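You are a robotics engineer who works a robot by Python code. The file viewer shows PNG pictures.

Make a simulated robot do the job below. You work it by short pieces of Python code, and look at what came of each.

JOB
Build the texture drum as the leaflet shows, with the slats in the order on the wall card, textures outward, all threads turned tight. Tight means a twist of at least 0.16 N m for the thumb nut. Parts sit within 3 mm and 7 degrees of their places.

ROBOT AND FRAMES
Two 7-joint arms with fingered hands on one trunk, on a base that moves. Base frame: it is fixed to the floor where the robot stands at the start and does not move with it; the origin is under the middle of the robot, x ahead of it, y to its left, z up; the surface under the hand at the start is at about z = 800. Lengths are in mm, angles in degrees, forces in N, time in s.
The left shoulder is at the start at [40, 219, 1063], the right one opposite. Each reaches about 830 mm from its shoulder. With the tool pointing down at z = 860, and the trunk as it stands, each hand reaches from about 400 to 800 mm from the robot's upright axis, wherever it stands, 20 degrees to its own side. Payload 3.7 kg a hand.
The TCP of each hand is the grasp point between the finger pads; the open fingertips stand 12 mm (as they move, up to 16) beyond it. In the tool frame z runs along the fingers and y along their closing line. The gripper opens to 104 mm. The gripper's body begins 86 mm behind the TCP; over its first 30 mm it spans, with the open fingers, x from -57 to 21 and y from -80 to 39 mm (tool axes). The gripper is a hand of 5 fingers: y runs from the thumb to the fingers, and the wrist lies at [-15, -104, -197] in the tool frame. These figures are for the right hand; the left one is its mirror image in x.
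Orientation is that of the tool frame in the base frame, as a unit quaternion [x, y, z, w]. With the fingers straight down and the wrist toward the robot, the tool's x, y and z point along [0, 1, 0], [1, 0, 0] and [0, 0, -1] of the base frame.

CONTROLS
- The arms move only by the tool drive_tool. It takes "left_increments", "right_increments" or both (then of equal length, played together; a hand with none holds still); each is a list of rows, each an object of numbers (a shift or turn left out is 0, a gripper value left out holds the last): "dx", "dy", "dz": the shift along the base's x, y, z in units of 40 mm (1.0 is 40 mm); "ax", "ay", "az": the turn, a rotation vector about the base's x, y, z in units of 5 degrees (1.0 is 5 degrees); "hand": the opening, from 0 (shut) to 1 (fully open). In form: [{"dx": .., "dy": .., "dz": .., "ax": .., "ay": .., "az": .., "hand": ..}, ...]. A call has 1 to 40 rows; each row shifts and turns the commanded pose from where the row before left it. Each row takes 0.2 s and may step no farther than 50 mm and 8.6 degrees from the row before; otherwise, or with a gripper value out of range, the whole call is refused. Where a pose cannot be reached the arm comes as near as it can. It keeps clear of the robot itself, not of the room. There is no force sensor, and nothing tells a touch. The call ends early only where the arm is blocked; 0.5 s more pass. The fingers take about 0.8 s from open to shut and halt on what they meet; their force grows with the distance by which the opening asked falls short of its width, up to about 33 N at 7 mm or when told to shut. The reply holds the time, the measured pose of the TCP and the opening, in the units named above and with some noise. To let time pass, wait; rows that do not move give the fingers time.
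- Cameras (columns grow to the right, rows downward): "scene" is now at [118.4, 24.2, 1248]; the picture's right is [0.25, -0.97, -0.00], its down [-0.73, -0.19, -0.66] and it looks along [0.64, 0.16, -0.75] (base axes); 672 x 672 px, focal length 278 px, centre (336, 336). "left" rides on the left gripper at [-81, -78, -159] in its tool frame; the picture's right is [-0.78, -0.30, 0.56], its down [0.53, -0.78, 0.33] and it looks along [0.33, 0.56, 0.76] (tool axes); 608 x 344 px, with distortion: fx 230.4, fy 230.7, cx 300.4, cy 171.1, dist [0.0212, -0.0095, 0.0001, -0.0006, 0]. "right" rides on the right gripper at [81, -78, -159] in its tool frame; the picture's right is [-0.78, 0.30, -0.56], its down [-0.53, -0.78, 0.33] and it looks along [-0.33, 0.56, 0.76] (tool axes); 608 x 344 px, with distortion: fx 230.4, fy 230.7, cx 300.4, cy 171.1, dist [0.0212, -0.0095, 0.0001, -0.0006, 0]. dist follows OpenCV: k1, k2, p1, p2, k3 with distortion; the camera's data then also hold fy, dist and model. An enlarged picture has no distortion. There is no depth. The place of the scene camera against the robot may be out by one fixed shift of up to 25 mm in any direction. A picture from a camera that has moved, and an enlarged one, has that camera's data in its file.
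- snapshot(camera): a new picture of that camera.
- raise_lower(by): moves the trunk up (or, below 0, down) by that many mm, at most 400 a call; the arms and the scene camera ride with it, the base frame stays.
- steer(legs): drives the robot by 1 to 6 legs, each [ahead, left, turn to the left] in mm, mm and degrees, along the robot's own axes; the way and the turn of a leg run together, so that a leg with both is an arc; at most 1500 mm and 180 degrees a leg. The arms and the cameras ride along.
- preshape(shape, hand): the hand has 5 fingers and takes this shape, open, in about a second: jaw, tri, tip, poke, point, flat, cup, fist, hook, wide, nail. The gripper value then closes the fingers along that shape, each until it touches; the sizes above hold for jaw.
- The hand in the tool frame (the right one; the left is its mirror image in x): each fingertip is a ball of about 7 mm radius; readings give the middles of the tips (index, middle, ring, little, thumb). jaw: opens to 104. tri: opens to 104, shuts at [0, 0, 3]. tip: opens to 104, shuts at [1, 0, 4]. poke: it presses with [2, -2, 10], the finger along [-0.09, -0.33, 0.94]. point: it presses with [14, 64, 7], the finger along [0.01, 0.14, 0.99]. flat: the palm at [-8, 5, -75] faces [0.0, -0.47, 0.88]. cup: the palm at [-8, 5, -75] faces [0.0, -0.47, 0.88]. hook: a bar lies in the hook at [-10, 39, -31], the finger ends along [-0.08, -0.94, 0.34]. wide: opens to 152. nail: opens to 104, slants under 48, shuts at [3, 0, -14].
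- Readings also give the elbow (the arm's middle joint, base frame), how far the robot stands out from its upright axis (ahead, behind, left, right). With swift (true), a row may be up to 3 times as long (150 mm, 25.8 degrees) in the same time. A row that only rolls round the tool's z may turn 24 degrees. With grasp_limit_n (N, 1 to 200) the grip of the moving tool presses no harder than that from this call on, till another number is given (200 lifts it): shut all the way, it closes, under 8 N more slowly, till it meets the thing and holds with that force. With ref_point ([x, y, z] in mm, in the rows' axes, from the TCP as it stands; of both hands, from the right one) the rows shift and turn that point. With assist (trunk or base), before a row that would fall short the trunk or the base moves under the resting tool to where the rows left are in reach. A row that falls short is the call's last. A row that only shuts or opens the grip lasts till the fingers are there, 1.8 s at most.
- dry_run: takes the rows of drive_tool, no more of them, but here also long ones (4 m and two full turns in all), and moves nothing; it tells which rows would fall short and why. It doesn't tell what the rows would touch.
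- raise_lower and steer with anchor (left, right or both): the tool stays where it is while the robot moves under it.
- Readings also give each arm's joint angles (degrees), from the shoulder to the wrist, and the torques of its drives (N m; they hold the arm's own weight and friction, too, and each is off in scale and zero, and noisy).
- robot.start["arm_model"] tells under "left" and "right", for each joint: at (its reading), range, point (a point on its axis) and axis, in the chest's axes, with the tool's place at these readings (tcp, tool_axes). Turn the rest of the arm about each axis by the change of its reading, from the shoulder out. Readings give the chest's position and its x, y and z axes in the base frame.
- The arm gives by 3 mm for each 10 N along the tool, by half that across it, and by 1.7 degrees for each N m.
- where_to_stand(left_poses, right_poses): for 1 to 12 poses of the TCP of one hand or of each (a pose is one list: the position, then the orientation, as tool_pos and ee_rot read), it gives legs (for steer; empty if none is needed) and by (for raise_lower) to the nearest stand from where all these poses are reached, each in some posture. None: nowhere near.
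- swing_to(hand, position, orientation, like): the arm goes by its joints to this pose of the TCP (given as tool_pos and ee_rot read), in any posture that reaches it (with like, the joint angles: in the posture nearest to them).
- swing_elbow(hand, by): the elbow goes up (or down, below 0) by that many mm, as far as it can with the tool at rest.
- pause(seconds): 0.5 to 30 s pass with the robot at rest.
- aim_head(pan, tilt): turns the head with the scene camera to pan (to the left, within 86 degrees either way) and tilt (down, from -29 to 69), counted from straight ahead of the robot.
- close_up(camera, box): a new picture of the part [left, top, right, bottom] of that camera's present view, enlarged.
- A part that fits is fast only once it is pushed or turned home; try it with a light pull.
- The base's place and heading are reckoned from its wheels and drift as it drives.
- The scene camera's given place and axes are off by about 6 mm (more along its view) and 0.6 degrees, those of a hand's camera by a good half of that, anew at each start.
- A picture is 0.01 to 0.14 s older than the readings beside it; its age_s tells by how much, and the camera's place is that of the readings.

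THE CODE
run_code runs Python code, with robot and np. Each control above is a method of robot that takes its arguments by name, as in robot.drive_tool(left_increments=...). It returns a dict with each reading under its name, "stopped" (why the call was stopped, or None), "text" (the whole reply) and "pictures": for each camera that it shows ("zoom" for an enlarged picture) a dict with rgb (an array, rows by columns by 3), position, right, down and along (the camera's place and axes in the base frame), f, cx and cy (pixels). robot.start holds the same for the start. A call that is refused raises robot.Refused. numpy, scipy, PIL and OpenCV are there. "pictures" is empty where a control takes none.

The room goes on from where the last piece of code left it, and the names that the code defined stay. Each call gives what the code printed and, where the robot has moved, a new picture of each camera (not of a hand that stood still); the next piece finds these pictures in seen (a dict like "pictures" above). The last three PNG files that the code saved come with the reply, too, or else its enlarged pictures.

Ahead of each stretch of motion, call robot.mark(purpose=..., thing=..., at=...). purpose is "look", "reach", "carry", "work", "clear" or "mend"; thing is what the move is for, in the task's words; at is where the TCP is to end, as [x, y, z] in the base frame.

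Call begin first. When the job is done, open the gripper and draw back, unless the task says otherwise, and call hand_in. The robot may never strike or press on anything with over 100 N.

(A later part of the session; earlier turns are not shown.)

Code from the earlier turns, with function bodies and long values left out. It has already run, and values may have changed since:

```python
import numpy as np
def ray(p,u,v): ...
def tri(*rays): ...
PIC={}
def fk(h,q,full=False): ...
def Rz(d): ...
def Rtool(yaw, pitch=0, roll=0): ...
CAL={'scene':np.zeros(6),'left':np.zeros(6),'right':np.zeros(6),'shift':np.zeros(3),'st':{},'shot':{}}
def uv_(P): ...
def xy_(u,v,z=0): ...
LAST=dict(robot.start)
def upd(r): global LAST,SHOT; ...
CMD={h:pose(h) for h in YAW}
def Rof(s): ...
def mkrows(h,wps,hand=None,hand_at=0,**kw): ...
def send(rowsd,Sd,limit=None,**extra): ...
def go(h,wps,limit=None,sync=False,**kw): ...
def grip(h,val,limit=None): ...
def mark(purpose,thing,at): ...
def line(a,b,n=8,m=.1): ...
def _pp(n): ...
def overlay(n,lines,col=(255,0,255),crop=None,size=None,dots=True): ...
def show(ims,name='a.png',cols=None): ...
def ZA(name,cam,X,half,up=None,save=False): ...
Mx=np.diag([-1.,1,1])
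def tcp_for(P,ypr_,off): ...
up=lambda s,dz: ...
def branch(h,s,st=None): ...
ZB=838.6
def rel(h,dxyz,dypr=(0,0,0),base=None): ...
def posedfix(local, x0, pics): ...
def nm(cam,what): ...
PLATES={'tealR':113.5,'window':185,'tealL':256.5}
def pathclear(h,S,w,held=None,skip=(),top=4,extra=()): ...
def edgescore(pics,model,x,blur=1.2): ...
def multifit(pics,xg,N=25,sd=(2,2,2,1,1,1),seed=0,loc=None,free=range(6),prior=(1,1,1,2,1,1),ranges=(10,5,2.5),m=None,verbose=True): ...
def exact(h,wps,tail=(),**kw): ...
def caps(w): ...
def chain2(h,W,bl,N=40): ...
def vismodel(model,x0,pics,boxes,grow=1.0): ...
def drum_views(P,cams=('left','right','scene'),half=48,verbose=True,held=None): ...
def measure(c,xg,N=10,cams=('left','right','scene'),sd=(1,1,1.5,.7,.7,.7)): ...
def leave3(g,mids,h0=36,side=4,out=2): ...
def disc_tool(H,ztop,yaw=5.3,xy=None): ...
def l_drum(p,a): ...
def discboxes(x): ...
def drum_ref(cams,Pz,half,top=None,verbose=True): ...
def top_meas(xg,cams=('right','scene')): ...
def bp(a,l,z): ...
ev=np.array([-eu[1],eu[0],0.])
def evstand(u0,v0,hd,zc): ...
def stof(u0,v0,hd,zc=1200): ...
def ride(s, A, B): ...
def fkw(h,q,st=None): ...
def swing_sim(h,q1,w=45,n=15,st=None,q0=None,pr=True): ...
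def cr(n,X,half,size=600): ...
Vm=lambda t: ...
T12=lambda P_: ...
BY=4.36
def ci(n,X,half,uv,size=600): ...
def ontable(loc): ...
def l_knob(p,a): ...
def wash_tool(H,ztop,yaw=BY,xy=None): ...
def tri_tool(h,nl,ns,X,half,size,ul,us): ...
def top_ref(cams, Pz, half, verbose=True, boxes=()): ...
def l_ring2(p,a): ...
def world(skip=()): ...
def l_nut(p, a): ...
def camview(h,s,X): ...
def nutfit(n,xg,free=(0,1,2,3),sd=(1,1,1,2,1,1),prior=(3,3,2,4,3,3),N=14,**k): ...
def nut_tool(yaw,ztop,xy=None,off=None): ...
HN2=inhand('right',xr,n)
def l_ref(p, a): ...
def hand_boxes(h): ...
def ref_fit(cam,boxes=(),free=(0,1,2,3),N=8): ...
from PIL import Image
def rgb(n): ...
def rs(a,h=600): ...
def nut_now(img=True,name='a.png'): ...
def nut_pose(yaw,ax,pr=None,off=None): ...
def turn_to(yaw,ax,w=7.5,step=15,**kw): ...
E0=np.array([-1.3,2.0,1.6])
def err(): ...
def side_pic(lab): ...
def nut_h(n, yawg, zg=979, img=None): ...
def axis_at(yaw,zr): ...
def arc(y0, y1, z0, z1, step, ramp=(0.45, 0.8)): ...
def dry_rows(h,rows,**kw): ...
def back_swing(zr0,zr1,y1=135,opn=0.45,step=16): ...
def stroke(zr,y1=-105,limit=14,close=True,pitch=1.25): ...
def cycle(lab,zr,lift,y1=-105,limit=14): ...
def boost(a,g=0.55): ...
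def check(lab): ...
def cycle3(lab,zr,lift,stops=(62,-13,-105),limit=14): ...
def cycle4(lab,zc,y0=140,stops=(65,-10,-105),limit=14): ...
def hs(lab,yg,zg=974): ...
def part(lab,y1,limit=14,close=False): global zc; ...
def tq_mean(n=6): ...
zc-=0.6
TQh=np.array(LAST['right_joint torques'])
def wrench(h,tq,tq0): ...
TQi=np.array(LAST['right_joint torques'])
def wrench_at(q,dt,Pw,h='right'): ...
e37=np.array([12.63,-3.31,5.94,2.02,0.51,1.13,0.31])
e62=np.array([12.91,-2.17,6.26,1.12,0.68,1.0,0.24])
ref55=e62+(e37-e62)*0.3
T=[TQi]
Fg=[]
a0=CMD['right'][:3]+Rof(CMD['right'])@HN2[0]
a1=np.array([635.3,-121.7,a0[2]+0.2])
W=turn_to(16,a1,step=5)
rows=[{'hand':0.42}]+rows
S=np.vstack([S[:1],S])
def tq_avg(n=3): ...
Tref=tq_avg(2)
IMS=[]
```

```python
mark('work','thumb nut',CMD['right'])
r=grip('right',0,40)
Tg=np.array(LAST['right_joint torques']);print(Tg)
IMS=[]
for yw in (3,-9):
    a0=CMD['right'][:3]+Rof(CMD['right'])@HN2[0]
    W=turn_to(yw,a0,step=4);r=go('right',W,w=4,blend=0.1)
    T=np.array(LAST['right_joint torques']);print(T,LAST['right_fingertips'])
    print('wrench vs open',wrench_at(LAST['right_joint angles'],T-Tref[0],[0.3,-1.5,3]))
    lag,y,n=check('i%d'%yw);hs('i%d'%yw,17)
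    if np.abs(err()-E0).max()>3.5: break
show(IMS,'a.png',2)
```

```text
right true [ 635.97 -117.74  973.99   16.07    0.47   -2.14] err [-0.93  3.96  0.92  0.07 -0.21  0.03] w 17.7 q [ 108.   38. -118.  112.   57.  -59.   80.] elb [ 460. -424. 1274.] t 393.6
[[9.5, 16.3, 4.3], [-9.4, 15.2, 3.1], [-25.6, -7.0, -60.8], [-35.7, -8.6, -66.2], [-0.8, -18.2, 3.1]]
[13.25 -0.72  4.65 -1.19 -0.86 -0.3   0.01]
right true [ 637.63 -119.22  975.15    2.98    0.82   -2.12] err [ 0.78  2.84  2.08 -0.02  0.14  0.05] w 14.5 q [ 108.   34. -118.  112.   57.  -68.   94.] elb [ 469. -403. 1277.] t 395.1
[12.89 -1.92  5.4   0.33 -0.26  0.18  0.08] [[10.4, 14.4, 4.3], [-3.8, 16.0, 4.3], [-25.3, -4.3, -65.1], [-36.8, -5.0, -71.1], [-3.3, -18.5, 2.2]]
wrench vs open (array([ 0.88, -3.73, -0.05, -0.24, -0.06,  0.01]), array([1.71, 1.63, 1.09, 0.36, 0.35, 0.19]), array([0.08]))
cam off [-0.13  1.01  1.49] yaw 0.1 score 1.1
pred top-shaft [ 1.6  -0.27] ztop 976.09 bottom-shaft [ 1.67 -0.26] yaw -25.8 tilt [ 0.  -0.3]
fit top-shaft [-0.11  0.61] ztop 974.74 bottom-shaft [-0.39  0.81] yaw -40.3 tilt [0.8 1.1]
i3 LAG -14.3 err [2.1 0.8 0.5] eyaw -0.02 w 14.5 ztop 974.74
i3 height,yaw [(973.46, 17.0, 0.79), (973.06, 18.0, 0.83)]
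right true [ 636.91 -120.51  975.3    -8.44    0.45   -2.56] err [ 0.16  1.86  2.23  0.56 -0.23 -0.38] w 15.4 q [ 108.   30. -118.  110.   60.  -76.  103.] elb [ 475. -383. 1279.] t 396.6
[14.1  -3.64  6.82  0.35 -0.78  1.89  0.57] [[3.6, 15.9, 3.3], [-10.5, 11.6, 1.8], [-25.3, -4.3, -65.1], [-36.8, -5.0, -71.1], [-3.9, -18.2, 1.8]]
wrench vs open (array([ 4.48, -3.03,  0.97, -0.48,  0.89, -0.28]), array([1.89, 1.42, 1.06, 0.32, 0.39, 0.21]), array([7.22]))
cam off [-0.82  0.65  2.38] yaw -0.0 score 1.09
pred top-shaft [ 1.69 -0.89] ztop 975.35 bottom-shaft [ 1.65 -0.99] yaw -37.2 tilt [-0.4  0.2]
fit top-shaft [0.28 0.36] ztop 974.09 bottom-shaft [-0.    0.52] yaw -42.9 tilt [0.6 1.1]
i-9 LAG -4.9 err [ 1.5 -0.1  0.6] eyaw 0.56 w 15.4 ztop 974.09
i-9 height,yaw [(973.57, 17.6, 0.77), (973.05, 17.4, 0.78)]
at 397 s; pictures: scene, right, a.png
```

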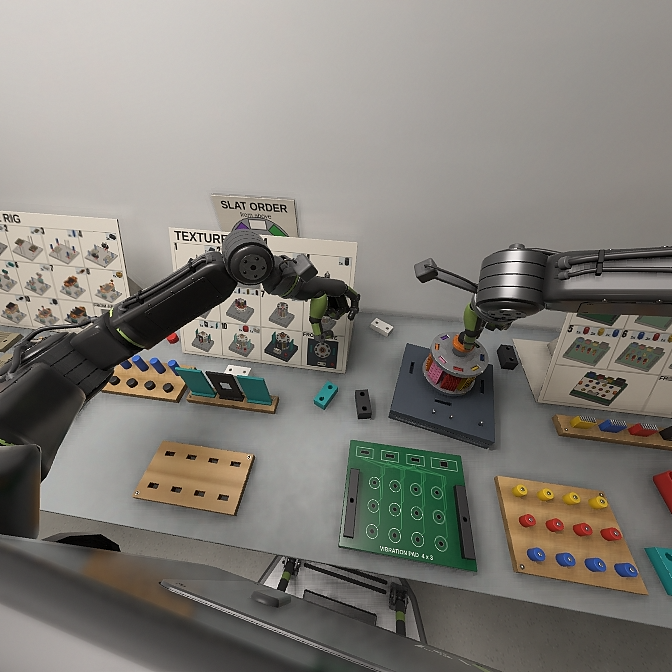

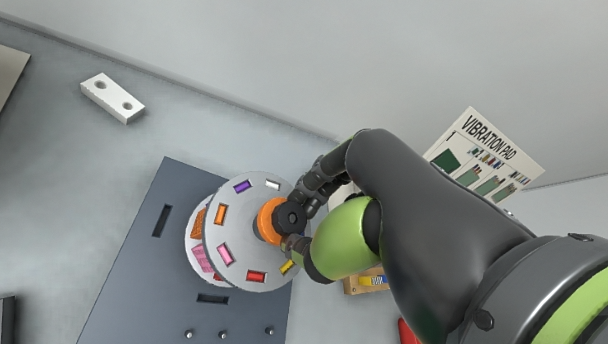

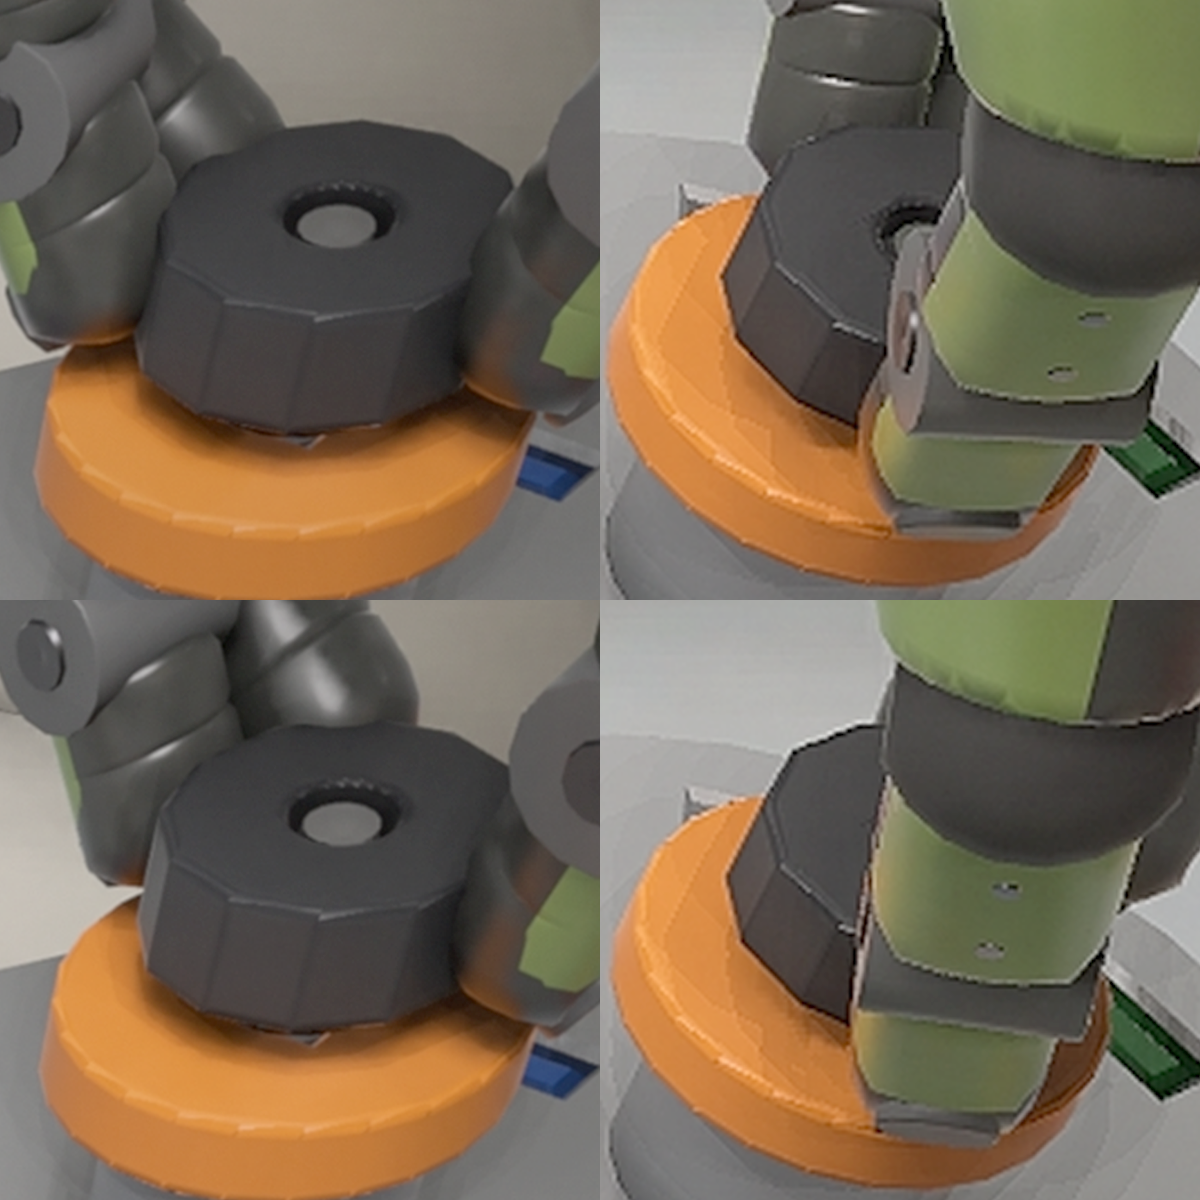

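```python
print(PLATES)
Pc=T12(xy_(468,188,860));print(Pc)
ZA('Spl2','scene',Pc,130)
Image.fromarray(PIC['Spl2']['rgb']).save('a.png')
Image.fromarray(PIC['Lpl1']['rgb']).save('b.png')
Image.fromarray(PIC['Spl1']['rgb']).save('c.png')
```

```text
{'tealR': 113.5, 'window': 185, 'tealL': 256.5}
[1446.88  -44.27  860.  ]
at 397 s; pictures: a.png, b.png, c.png
```

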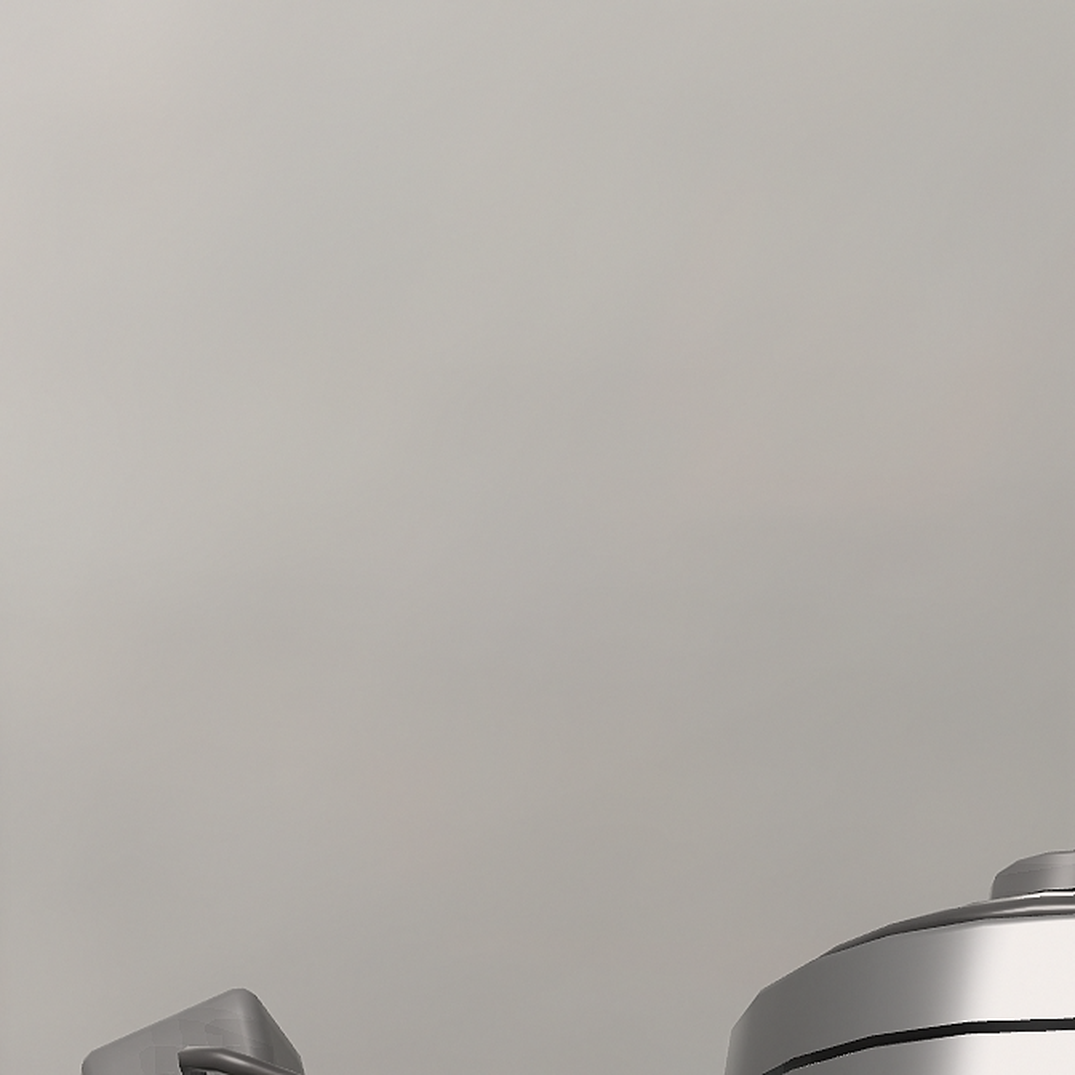

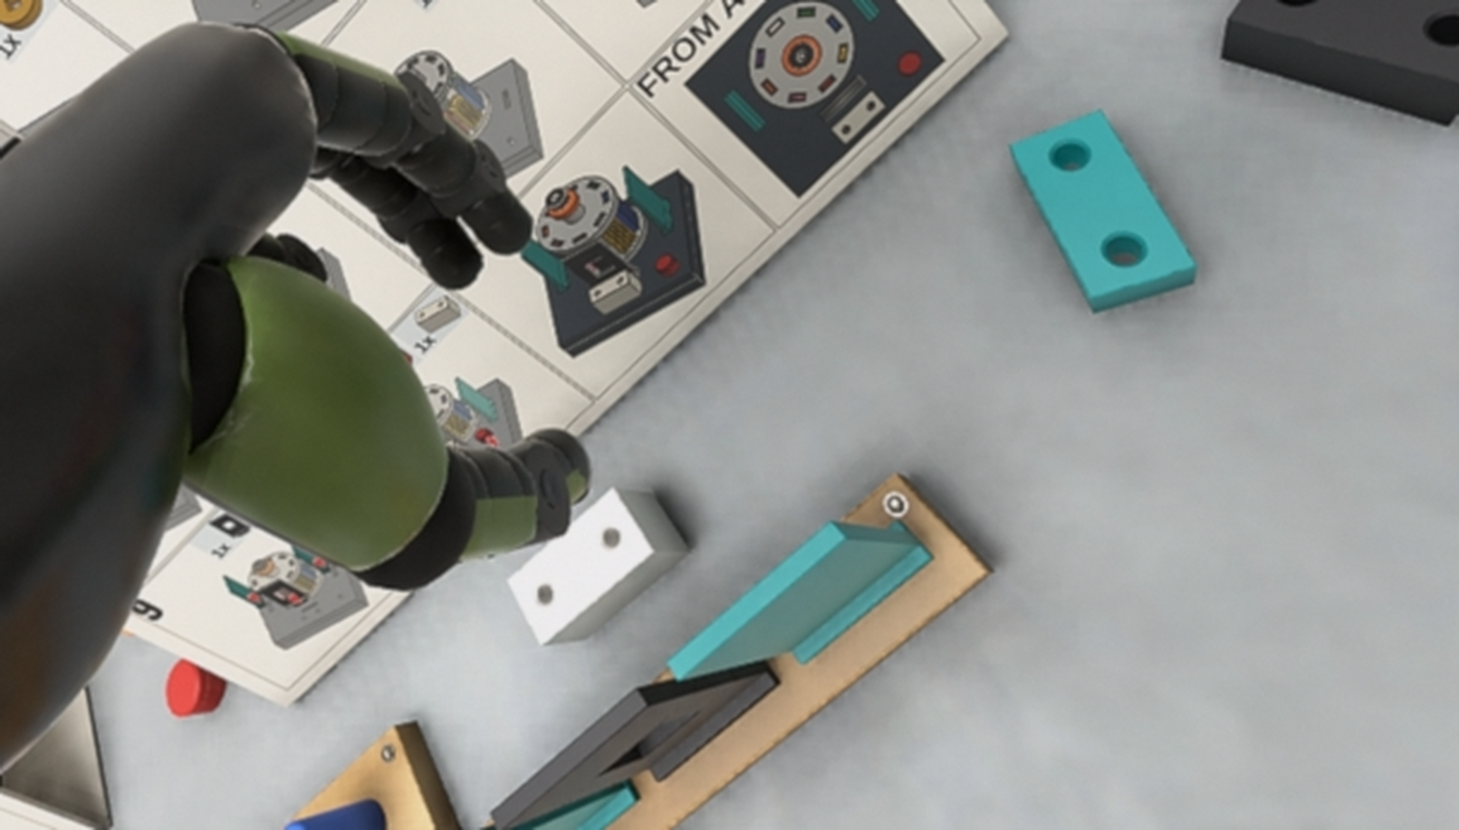

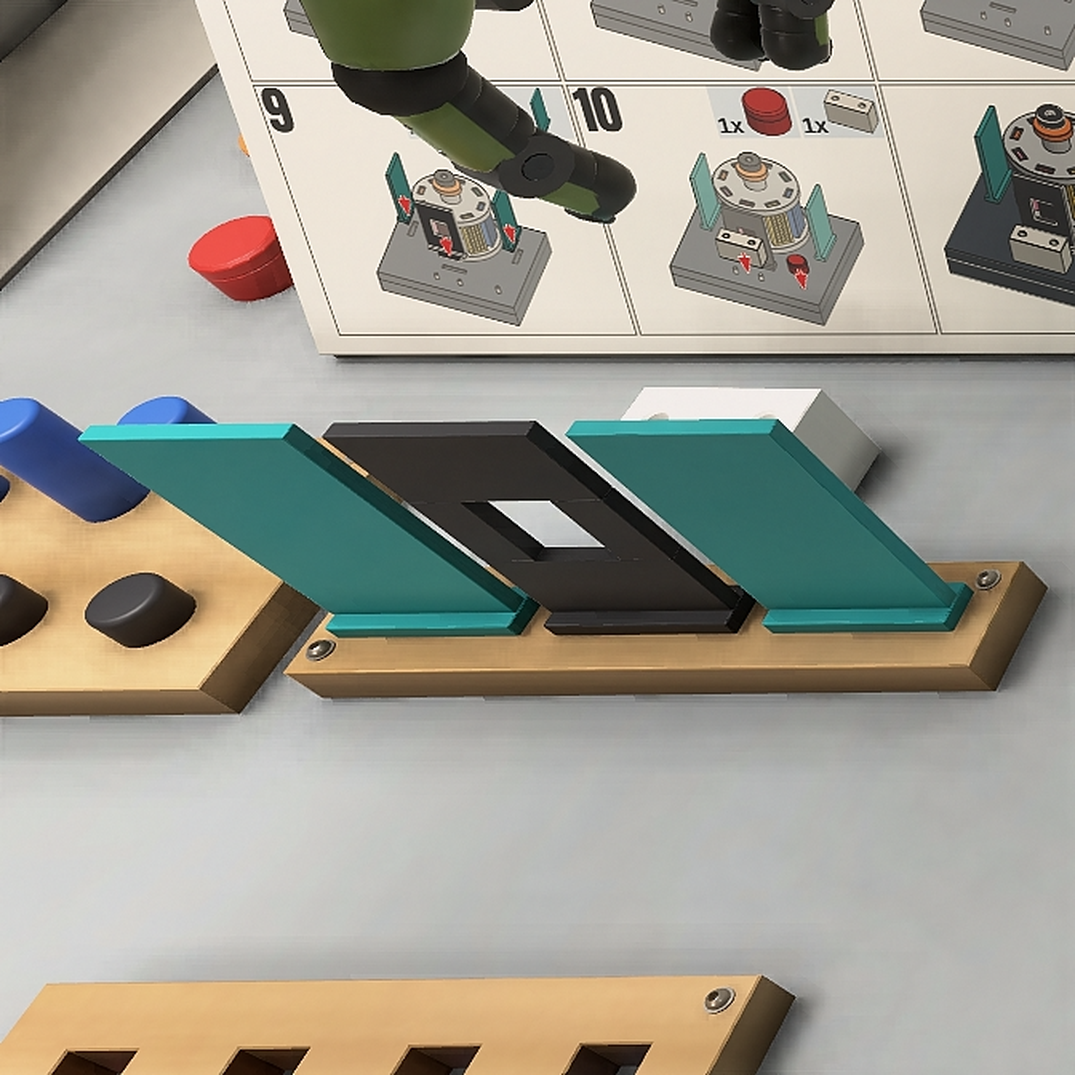

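```python
import types, dis
_S1=np.array(CAL['st'][1],float).copy()
T12=lambda P_:Rz(_S1[2])@(np.array(P_,float)-[500,0,0])+[500+_S1[0],_S1[1],0]
mine={'s1','s2','y','n','ax','r','t','S','W','P','rs','err','arc','part','check','stroke','cycle','hs','T','a0','a1','zc','ims','rgb','boost','wrench','s','x','xc','xg','V','x3','sh','ok','lag','E0','LOG','TY','TAX','ZR','LIFT','NP','IMS','z','c','sc','lab','f','i','Fg','Tg','yw','rows','lg','Pc','TQ0','T1','eg'}
def gl(code):
    out={i.argval for i in dis.get_instructions(code) if i.opname=='LOAD_GLOBAL'}
    for k in code.co_consts:
        if isinstance(k,types.CodeType): out|=gl(k)
    return out
for k_,v_ in list(globals().items()):
    if isinstance(v_,types.FunctionType) and v_.__globals__ is globals():
        u_=gl(v_.__code__)&mine
        if u_: print(k_,u_,end='; ')
print()
Pc=T12(xy_(468,188,860));print(Pc)
ZA('Spl2','scene',Pc,130)
Image.fromarray(PIC['Spl2']['rgb']).save('a.png')
```

```text
poses {'sh'}; axis_at {'TY', 'TAX'}; back_swing {'arc'}; stroke {'arc'}; cycle {'E0', 'stroke', 'IMS', 'err'}; check {'E0'}; cycle3 {'stroke', 'IMS', 'check'}; cycle4 {'check', 'boost', 'stroke', 'IMS'}; hs {'boost', 'IMS'}; part {'zc', 'stroke', 'hs', 'check'}; 
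[402.05 306.23 860.  ]
at 397 s; pictures: a.png
```

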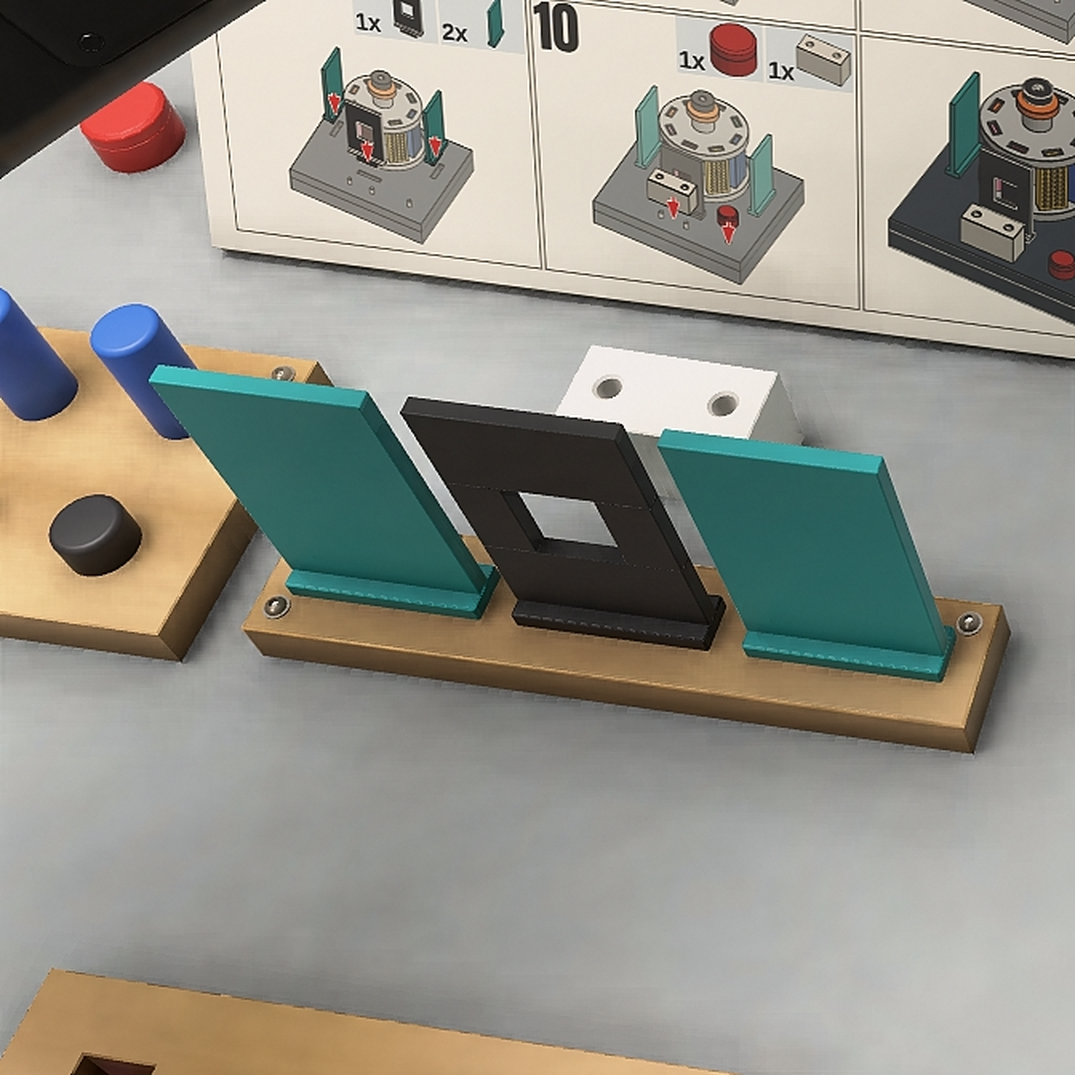

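```python
def box_edges(o,c,hh,parts='tsb',n=(5,14,18)):
    c=np.array(c,float);hh=np.array(hh,float);oo=o-c;vis={(k,s):s*oo[k]>hh[k] for k in range(3) for s in(1,-1)};L=[]
    for k in range(3):
        b,d=[j for j in range(3) if j!=k]
        for sb in(1,-1):
            for sd in(1,-1):
                if not(vis[b,sb] or vis[d,sd]):continue
                kind='s' if k==2 else('t' if sd==1 else 'b')
                if kind not in parts:continue
                e0=np.zeros(3);e0[b]=sb*hh[b];e0[d]=sd*hh[d];e1=e0.copy();e0[k]=-hh[k];e1[k]=hh[k]
                L.append(line(c+e0,c+e1,n[k],[.2,.06,.05][k]))
    return L
PD0=np.array([6.,54,90,16,5])
def l_plate(p,a):
    # origin: top centre; x: normal, y: width. a: thickness, width, height down to the foot, foot depth, foot height
    o=p['position'];L=box_edges_fix(o,[0,0,-a[2]/2],[a[0]/2,a[1]/2,a[2]/2],[0,0,-PD0[2]/2],np.array(PD0[:3])/2,'ts')
    sx=1 if o[0]>0 else -1;sy=1 if o[1]>0 else -1;z1=-a[2];z0=z1-a[4]
    L+=[line([sx*a[3]/2,-a[1]/2,z],[sx*a[3]/2,a[1]/2,z],14,.06) for z in(z0,z1)]
    L+=[line([sx*a[3]/2,s*a[1]/2,z0],[sx*a[3]/2,s*a[1]/2,z1],4,.2) for s in(1,-1)]
    L+=[line([sx*a[3]/2,-sy*a[1]/2,z1],[sx*a[0]/2,-sy*a[1]/2,z1],4,.2)]
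    if abs(o[1])>35: L+=[line([-a[3]/2,sy*a[1]/2,z0],[a[3]/2,sy*a[1]/2,z0],7,.1),line([-sx*a[3]/2,sy*a[1]/2,z0],[-sx*a[3]/2,sy*a[1]/2,z1],4,.2)]
    return L
def box_edges_fix(o,c,hh,c0,hh0,parts,n=(5,14,18)):
    c=np.array(c,float);hh=np.array(hh,float);oo=o-np.array(c0,float);vis={(k,s):s*oo[k]>hh0[k] for k in range(3) for s in(1,-1)};L=[]
    for k in range(3):
        b,d=[j for j in range(3) if j!=k]
        for sb in(1,-1):
            for sd in(1,-1):
                if not(vis[b,sb] or vis[d,sd]):continue
                kind='s' if k==2 else('t' if sd==1 else 'b')
                if kind not in parts:continue
                e0=np.zeros(3);e0[b]=sb*hh[b];e0[d]=sd*hh[d];e1=e0.copy();e0[k]=-hh[k];e1[k]=hh[k]
                L.append(line(c+e0,c+e1,n[k],[.2,.06,.05][k]))
    return L
p2=_pp('Spl2');p1=_pp('Spl1');pl=_pp('Lpl1')
for nm_,a_,b_,c_ in(('tealR front-left top',(658,447),(565,436),(679,680)),('tealR front-right top',(877,473),(773,434),(848,541)),('foot front right bottom',(942,681),(952,630),(932,559)),('foot front left bottom',(744,657),(774,632),(803,663))):
    print(nm_,tri(ray(p2,*a_),ray(p1,*b_)),tri(ray(p2,*a_),ray(p1,*b_),ray(pl,*c_)))
```

```text
tealR front-left top (array([414.65, 261.89, 911.  ]), [0.14214821198921915, 0.14214821198916897]) (array([414.74, 262.  , 910.86]), [0.112472403827914, 0.18064619382776848, 0.07596072662651408])
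tealR front-right top (array([430.49, 212.2 , 908.35]), [0.17763145040204584, 0.1776314504018196]) (array([429.18, 210.44, 910.48]), [0.6913990037670268, 0.6091357883170222, 0.6807644245832134])
foot front right bottom (array([425.16, 209.91, 816.96]), [0.21174705987279455, 0.2117470598726328]) (array([425.1 , 210.11, 816.8 ]), [0.34618821660969884, 0.12402823073584918, 0.2913891875967575])
foot front left bottom (array([411.45, 263.18, 814.24]), [0.27578846546836616, 0.27578846546836366]) (array([411.11, 262.49, 815.07]), [0.30623321712883944, 0.35354192057806716, 0.13163331745981244])
at 397 s; pictures: none, as the robot has not moved
```

```python
PD0=np.array([6.,54,91,16,4.5])
pcs=['Spl2','Spl1']
c0=np.array([424.6,237.,910.5]);XP={}
ims=[]
for k,name in enumerate(['tealR','window','tealL']):
    xg=np.r_[c0+ev*71.5*k,15.1,0,0,PD0]
    pics=pcs+(['Lpl1'] if k==0 else [])
    m=posedfix(l_plate,xg,pics)
    xf=multifit(pics,xg,N=14,sd=(1.5,1.5,1.5,1,.3,.3),free=[0,1,2,3,6,7,8,9,10],m=m,prior=(3,3,3,3,1,1,1,2,2,2,1),ranges=(12,6,2.5),verbose=False)
    print(name,xf.round(2),round(edgescore(pics,m,xf),2),uv_(xf[:3]).round(1));XP[name]=xf
    ims+=[overlay(n_,m(xf,_pp(n_)),crop=20,size=560) for n_ in pics]
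show(ims,'a.png',3)
```

```text
tealR [424.19 237.01 911.31  15.41   0.     0.     4.65  53.65  89.18  13.71   4.9 ] 1.16 [471.3 118.3 911.3]
window [407.34 299.25 910.8   15.37   0.     0.     4.82  53.43  94.33  13.56   0.06] 1.15 [471.2 182.8 910.8]
tealL [394.75 380.46 901.49  10.8    0.     0.     9.21  55.06  91.25  18.89   4.96] 0.72 [480.2 264.5 901.5]
at 397 s; pictures: a.png
```

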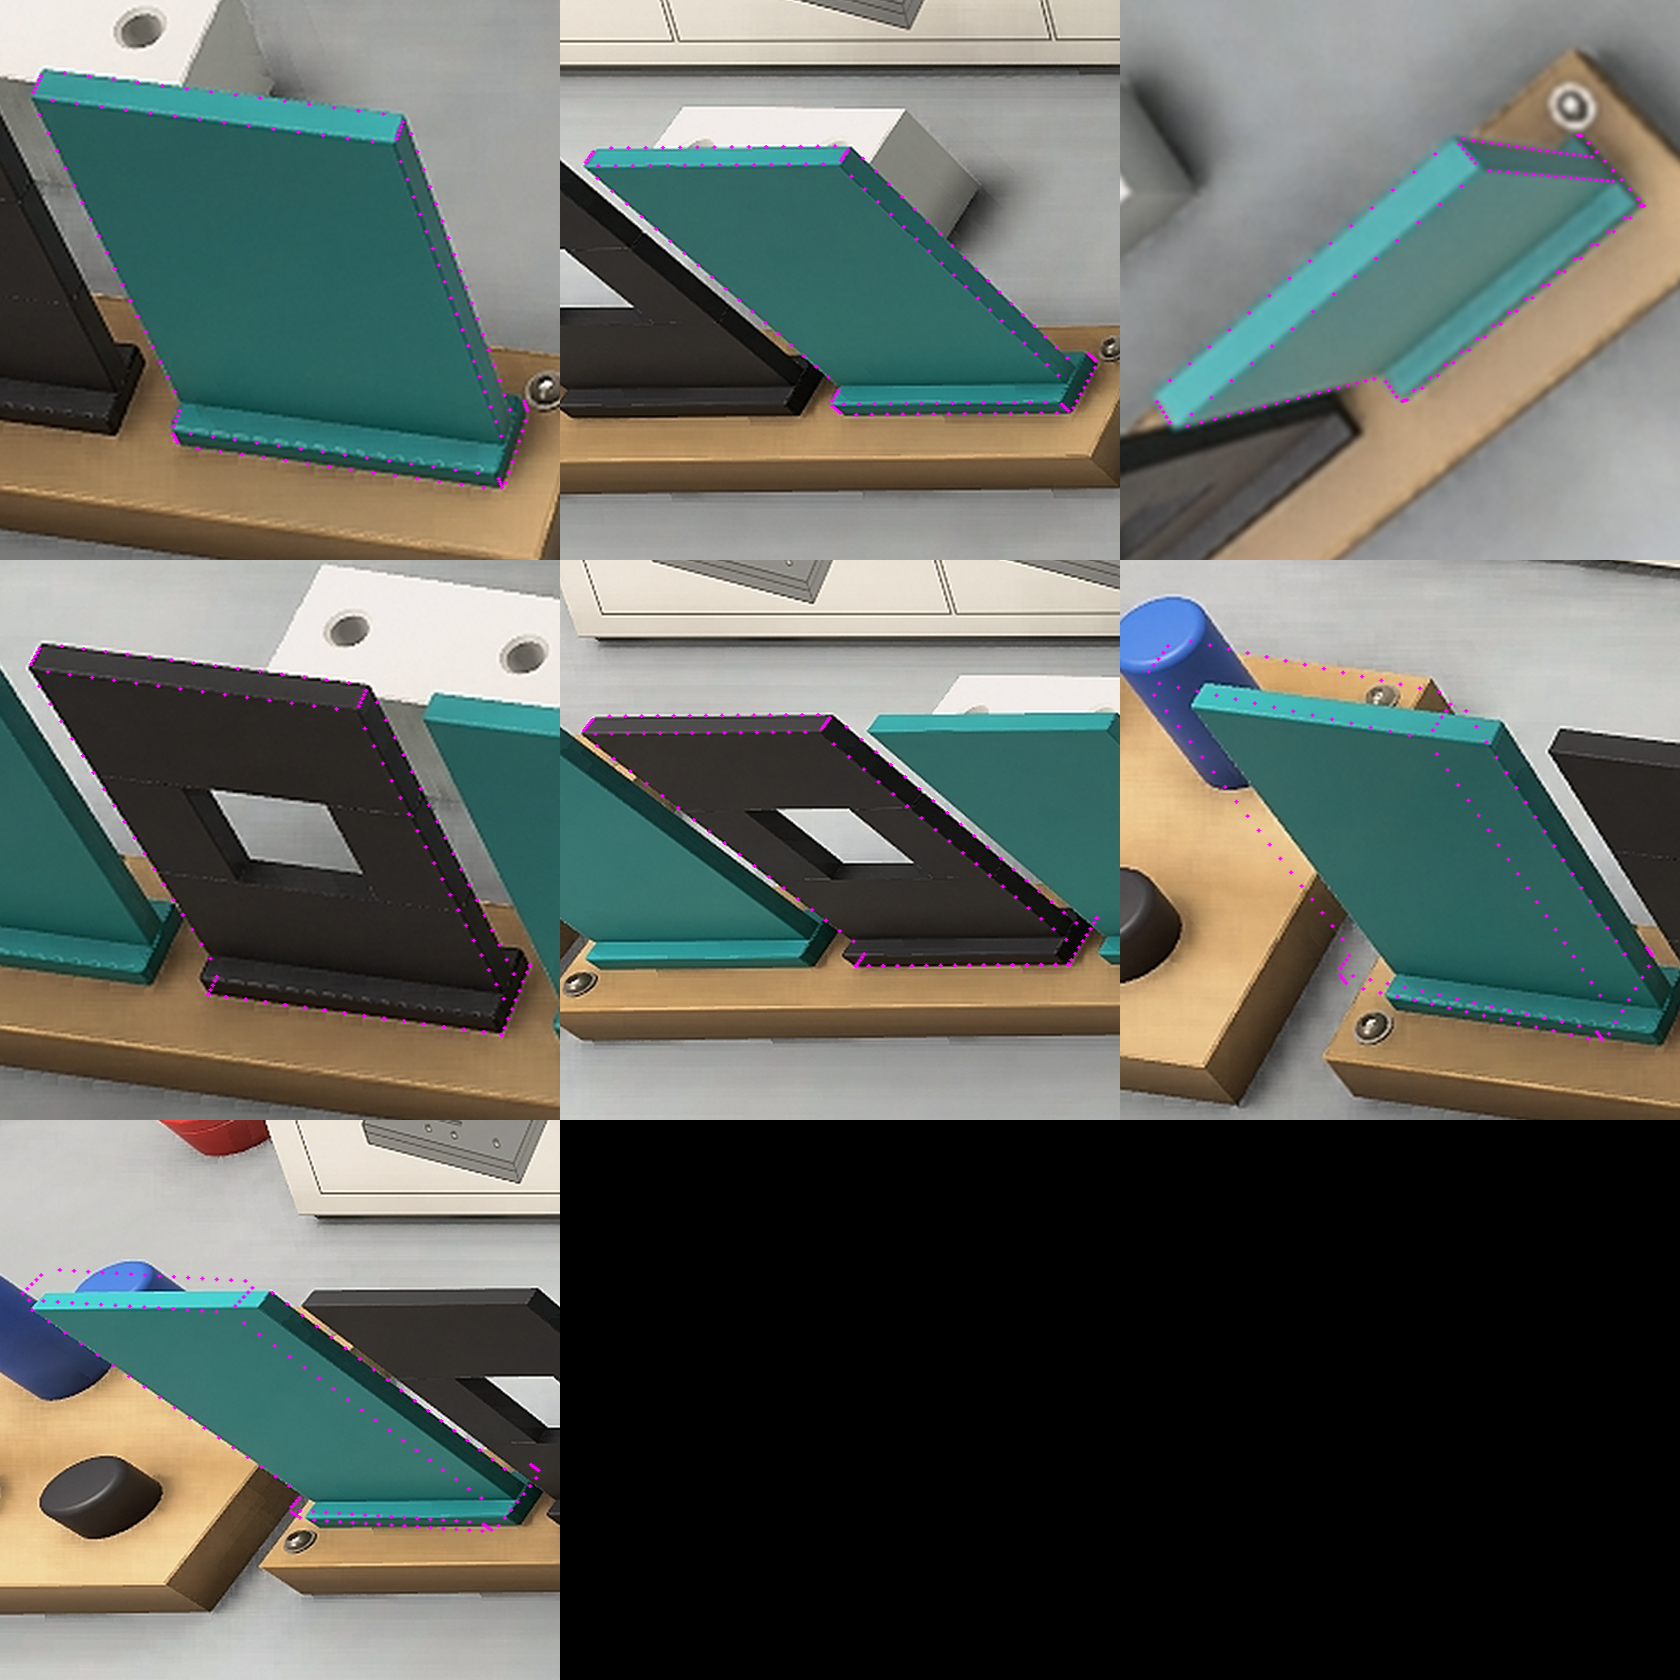

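```python
PD0=np.array([4.8,53.6,89.4,13.8,4.8]);ims=[]
for k,name in enumerate(['tealR','window','tealL']):
    xg=np.r_[np.array([424.2,237,911])+ev*64.5*k,15.4,0,0,PD0]
    pics=pcs+(['Lpl1'] if k==0 else [])
    m=posedfix(l_plate,xg,pics)
    xf=multifit(pics,xg,N=10,sd=(1,1,1,.5,.3,.3),free=[0,1,2,3,4,5],m=m,prior=(3,3,3,3,1,1),ranges=(10,5,2.5),verbose=False)
    print(name,xf.round(2),round(edgescore(pics,m,xf),2),uv_(xf[:3]).round(1));XP[name]=xf
fn=[k for k,v in globals().items() if isinstance(v,types.FunctionType) and v.__globals__ is globals()]
print(fn)
```

```text
tealR [424.21 236.96 911.39  15.37   0.05  -0.01   4.8   53.6   89.4   13.8    4.8 ] 1.16 [471.3 118.3 911.4]
window [407.36 299.23 910.8   15.25   0.1   -0.01   4.8   53.6   89.4   13.8    4.8 ] 1.17 [471.2 182.8 910.8]
tealL [390.21 360.79 910.87  15.38   0.08   0.01   4.8   53.6   89.4   13.8    4.8 ] 1.18 [470.7 246.7 910.9]
['save', 'cu', 'ray', 'onz', 'proj', 'tri', 'Z', 'rs', 'ortho', 'rodr', 'fk', 'Rz', 'Rtool', 'ik1', 'iks', 'tochest', '_', 'add', 'cor', 'C_', 'BA', 'height', '_Z', 'uv_', 'xy_', 'onplane', 'yawscan', 'upd', 'Rm', 'Pm', 'ypr', 'pose', 'Rof', 'dense', 'plan', 'rows_of', 'mkrows', 'dry', 'status', 'send', 'go', 'go2', 'grip', 'mark', 'trunk', 'snap', 'camR', 'circ', 'line', 'rect', 'cyl', '_pp', 'fit', 'overlay', 'show', 'm_wash', 'm_disc', 'nm', 'm', '_ang', '_rot', '_three', 'ikall', 'marg', 'poses', 'ms', 'note_off', 'addlm', 'patch', 'match', 'auto_lm', 'survey', 'steer', 'ZA', 'm_base', 'tipsW', 'CRm', 'setCR', 'toolof', 'true', 'm_tube', 'tcp_for', 'up', 'ST', 'branch', 'goc', 'Robj', 'posed', 'l_ring', 'm_ring', 'inhand', 'tool_for', 'sqyaw', 'pred', 'm_shaft', 'rel', 'l_disc', 'm_base2', 'l_tube', 'm_tub', 'coarse', 'l_tube2', 'boxedges', 'posedfix', 'l_slat', 'caps',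 'sdbox', 'clear', 'slot', 'slatgrasp', 'drumboxes', 'rackpose', 'gpose', 'ppose', 'l_slattop', 'fitslat', 'look_rack', 'cmask', 'sil_lines', 'fitsil', 'inhand_slat', 'mk', 'place_pose', 'carry_path', 'shifted', 'drum_views', 'l_disc_low', 'm_disc_low', 'measure_slat', 'slot_lines', 'show_slat', 'retarget', 'remeasure', 'force', 'leave_path', 'nat', 'f', 'dryq', 'mix', 'world', 'pathclear', 'slatpts', 'Hnom', 'reach_slat', 'check_drum', 'pick_slat', 'hover_pose', 'find_carry', 'carry_slat', 'insert_slat', 'pol', 'carry_round', 'quiet', 'edgescore', 'multifit', 'measure', 'try_leave', 'leave2', 'do_leave', 'do_carry', 'carry_w', 'exact', 'body', '_caps0', 'lean_pose', 'measure2', 'chain', 'dist', 'chain2', 'carry_m', 'occluded', 'vismodel', 'l_disc2', 'm_disc2', 'leave3', 'disc_tool', 'l_drum', 'discboxes', 'drum_ref', 'top_meas', 'bp', 'evstand', 'stof', 'ride', 'fkw', 'swing_sim', 'cr', 'Vm', 'T12', 'ci', 'ontable', 'mw', 'l_knob', 'wash_tool', 'tri_tool', 'top_ref', 'wash_meas', 'l_ring2', '_world0', 'l_nut', 'camview', 'nutfit', 'nut_tool', 'nut_meas', 'l_ref', 'hand_boxes', 'ref_fit', 'rgb', 'nut_now', 'nut_pose', 'turn_to', 'err', 'side_pic', 'nut_h', 'axis_at', 'arc', 'dry_rows', 'back_swing', 'stroke', 'cycle', 'boost', 'check', 'cycle3', 'cycle4', 'hs', 'part', 'tq_mean', 'wrench', 'wrench_at', 'tq_avg', 'gl', 'v_', 'box_edges', 'l_plate', 'box_edges_fix']
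at 397 s; pictures: none, as the robot has not moved
```

```python
for k in PLATES: PLATES[k]=float(uv_(XP[k][:3])[1]-3)
HP=94.3   # plate top over its seat
SLOT={'L':(bp(-.5,75.9,ZB+HP),BY-90),'R':(bp(-.5,-75.9,ZB+HP),BY+90),'W':(bp(-67.5,0,ZB+HP),BY)}
POFF=np.array([0,-0.7,3.3])
def face_pose(P,yaw,roll,d=5.5): return tcp_for(np.array(P)-[0,0,d],(yaw,0,roll),POFF)
print(Rtool(15,0,20)@[0,0,-1])
for ro in (0,8,15,22):
    g=face_pose(XP['tealR'][:3],15.4,ro);p=face_pose(*SLOT['R'],ro)
    print('R',ro,branch('right',g),'||',branch('right',p))
for ro in (-15,-8,0,8):
    g=face_pose(XP['tealL'][:3],15.4,ro);p=face_pose(*SLOT['L'],ro)
    print('L',ro,branch('left',g),'||',branch('left',p))
for ro in (0,8,15,22):
    g=face_pose(XP['tealR'][:3],15.4,ro);p=face_pose(*SLOT['R'],ro)
    W=[rel('right',[0,0,45]),np.r_[520,60,1010,5,0,ro],up(g,40),g,up(g,45),np.r_[480,0,985,35,0,ro],np.r_[530,-220,975,75,0,ro],up(p,30),p]
    print(ro,chain2('right',W[:4],[15,60,15]),chain2('right',W,[15,60,15,0,15,60,60,10]))
```

```text
[ 0.09 -0.33  0.94]
R 0 d 509 none | none || d 485 m 53 [ 82  50 -91  83 -61  62 117] | m 50 [ 77  50 -84  83 114 -65 -61]
R 8 d 487 none | none || d 513 m 47 [ 85  45 -97  74 -53  68 115] | m 42 [ 77  45 -83  74 118 -73 -62]
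R 15 d 469 none | none || d 537 m 41 [  86   41 -101   65  -46   74  113] | m 37 [ 80  41 -88  65 125 -78 -63]
R 22 d 454 m 11 [  67  -12  -93   92 -153   80  -72] | m 11 [ 63 -12 -90  92  24 -81 105] || d 561 m 35 [  89   35 -110   54  -35   80  110] | m 31 [ 81  36 -92  54 131 -84 -65]
L -15 d 313 m 18 [ -41   58   36  126 -116   57 -154] | m 18 [-22  41  34 126  59 -77  14] || d 585 m 26 [ 81   3 -89  42 -57  75 122] | m 26 [ 81   3 -89  42 123 -75 -58]
L -8 d 296 m 14 [ -28   49   31  130 -127   72 -157] | m 14 [-22  42  31 130  51 -79  17] || d 561 m 31 [ 82   8 -91  54 -60  66 125] | m 31 [ 82   8 -91  54 120 -66 -55]
L 0 d 279 m 11 [ -20   43   26  133 -138   82 -160] | m 11 [-20  43  26 133  42 -82  20] || d 534 m 36 [ 81  13 -88  66 -71  60 130] | m 36 [ 81  13 -88  66 109 -60 -50]
L 8 d 266 m  8 [ -18   46   19  136 -148   86 -158] | m  8 [-18  46  19 136  32 -86  22] || d 507 m 39 [  87   16 -100   76  -69   46  132] | m 40 [ 81  17 -90  76 102 -52 -46]
0 (False, 15, 378, ': row 13 (row 13: joint 2 at its end (1 is at the shoulder); short by 30.0 mm and 1.0 degrees') (False, 31, 284, ': row 12, 13, 14 (row 12: joint 2 at its end (1 is at the shoulder); short by 8.0 mm and 0.0 ')
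8 (True, 15, 369, '') (True, 31, 294, '')
15 (True, 15, 358, '') (True, 31, 301, '')
22 (True, 15, 346, '') (True, 31, 307, '')
at 397 s; pictures: scene
```

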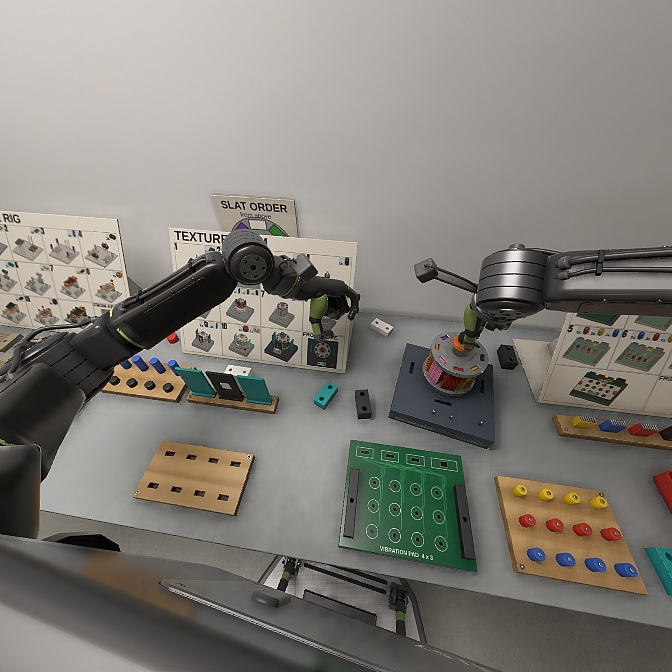

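```python
def both(Wl,Wr,kl={},kr={},dl=0,dr=0,prel=None,prer=None,run=True,limit=None):
    # both hands together, each at its own pace; dl, dr: rows to wait first (with the opening prel, prer)
    out={};SS={}
    for h,W,k,d,pre in(('left',Wl,kl,dl,prel),('right',Wr,kr,dr,prer)):
        S,rows=mkrows(h,W,**k);rows=[({} if pre is None else {'hand':pre}) for _ in range(d)]+rows;SS[h]=np.vstack([S[:1]]*d+[S]);out[h]=rows
    N=max(len(r) for r in out.values())
    for h in out:
        k=N-len(out[h]);out[h]=[r or {'dx':0.} for r in out[h]]+[{'dx':0.}]*k;SS[h]=np.vstack([SS[h]]+[SS[h][-1:]]*k)
    t=robot.dry_run(left_increments=out['left'],right_increments=out['right'])['text'];t=t.split('\n');print(N,t[0][:200],'|',t[1][:200] if len(t)>1 else '')
    if run and all('short' not in l for l in t[:2]): return send(out,SS,limit),SS
    return None,SS
ROR=12
gR=face_pose(XP['tealR'][:3],15.4,ROR,6);pR=face_pose(*SLOT['R'],ROR,6)
Wr=[rel('right',[-3,2,45]),np.r_[520,70,1005,5,0,ROR],up(gR,60),up(gR,28)]
Wl=[np.r_[470,270,990,0,0,-24],np.r_[380,405,995,15.4,0,-22]]
kr=dict(blend=[18,80,25],vs=[16,42,42,18],hand=0.24,hand_at=1.4,w=8);kl=dict(blend=60,w=8)
r,SS=both(Wl,Wr,kl,kr,dr=2,prer=0.42,run=False)
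print(pathclear('right',SS['right'][5:],40,skip=('wash','hub','top')),pathclear('left',SS['left'],48))
print(exact('right',Wr,[{'dz':-.25}]*3,**kr)[:2])
def gap(SS,wl=48,wr=30):
    out=[]
    for sl,sr in zip(SS['left'],SS['right']):
        A=[];
        for h,s_,w_ in(('left',sl,wl),('right',sr,wr)):
            C=caps(w_);L=np.vstack([line(a,b,5,0) for a,b,r_ in C]);rr=np.repeat([r_ for a,b,r_ in C],5)
            if h=='left':L=L@Mx
            A.append((s_[:3]+L@Rof(s_).T,rr))
        out.append((np.linalg.norm(A[0][0][:,None]-A[1][0][None],axis=2)-A[0][1][:,None]-A[1][1][None]).min())
    return np.round(out)
print(gap(SS))
```

```text
18 every row is in reach | left fingertips at the last pose, as now bent (base frame): [[409.0, 417.0, 1008.0], [369.0, 428.0, 1035.0], [361.0, 445.0, 1037.0], [357.0, 457.0, 1039.0], [348.0, 400.0, 1008.0]]
[(23.6, 'tealR', 3, 13.0), (34.4, 'thread', 0, 0.3), (40.1, 'window', 3, 13.0), (50.2, 'shaft', 0, 0.3)] [(51.8, 'leaflet', 13, 0.0), (65.9, 'tealR', 6, 4.5), (66.9, 'window', 6, 6.1), (69.6, 'tealL', 6, 8.0)]
(True, 'every row is in reach')
[125. 139. 168. 199. 230. 254. 267. 267. 266. 265. 259. 236. 202. 166. 130.  97.  80.  79.  86.]
at 397 s; pictures: scene
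```

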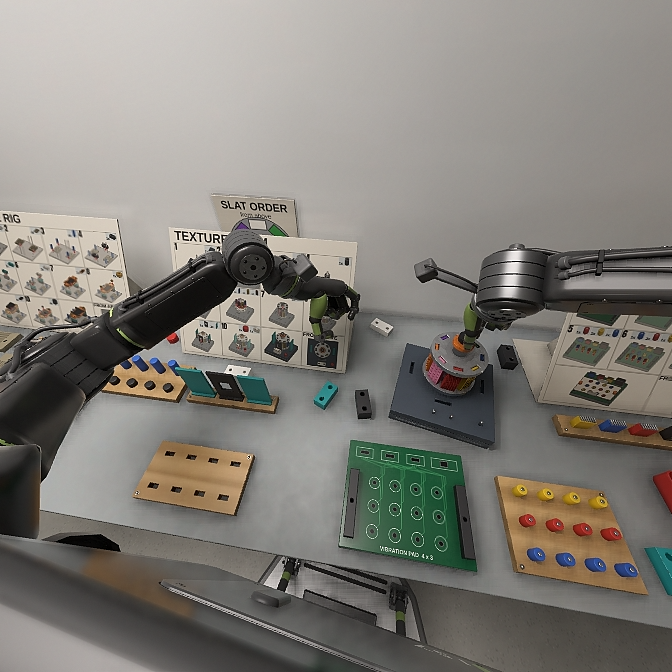

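```python
mark('clear','thumb nut',CMD['right'])
r=grip('right',0.42)
IMS=[];hs('final',17)
mark('reach','teal guard',Wr[-1])
r,SS=both(Wl,Wr,kl,kr)
def plate_meas(cam,xg,free=(0,1,2,3),boxes=(),sd=(2,2,1.5,1,.5,.5),N=12,half=70,prior=(4,4,3,3,3,3),dz=-45):
    n=nm(cam,'plate');ZA(n,cam,np.array(xg[:3])+[0,0,dz],half)
    m=vismodel(posedfix(l_plate,xg,[n]),xg,[n],list(boxes),0.5)
    xf=multifit([n],xg,N=N,sd=sd,free=list(free),m=m,prior=prior,ranges=(16,8,2.5),verbose=False)
    print(cam,'plate',xf[:6].round(2),'d',(xf[:4]-xg[:4]).round(2),'score',round(edgescore([n],m,xf),2))
    return xf,n,m
xf,n,m=plate_meas('right',XP['tealR'],boxes=hand_boxes('right'))
show([overlay(n,m(xf,_pp(n)),crop=80,size=800),boost(cr('Sn_final',[636,-119.5,950],50,800),.8)],'a.png')
```

```text
right true [ 635.45 -119.25  975.61   -8.95    0.75   -2.23] err [-1.29  3.12  2.54  0.05  0.07 -0.06] w 45.7 q [ 108.   30. -118.  110.   60.  -76.  104.] elb [ 479. -383. 1278.] t 398.1
[[9.5, 28.4, 4.0], [-9.1, 28.6, 3.3], [-24.8, -6.5, -55.8], [-36.2, -9.2, -62.7], [-0.1, -30.5, 2.8]]
final height,yaw [(973.74, 17.5, 0.84), (972.37, 21.3, 0.7)]
16 every row is in reach | left fingertips at the last pose, as now bent (base frame): [[409.0, 417.0, 1008.0], [369.0, 428.0, 1035.0], [361.0, 445.0, 1037.0], [357.0, 457.0, 1039.0], [348.0, 400.0, 1008.0]]
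left true [379.73 405.2  992.81  15.29   0.11 -21.94] err [-0.27  0.2  -2.19 -0.11  0.11  0.06] w 48.7 q [ 38. 116. -62. 119. 123. -23.   1.] elb [   0.  429. 1310.] t 402.4
right true [424.45 238.57 938.5   15.42   0.01  12.  ] err [-0.61  2.08  1.88  0.02  0.01 -0.  ] w 25.1 q [ 76. -18. -93.  87.  38. -87. 105.] elb [ 447. -118. 1129.] t 402.4
right plate [424.47 237.19 911.42  15.52   0.05  -0.01] d [0.26 0.23 0.03 0.15] score 1.17
at 402 s; pictures: scene, right, left, a.png
```

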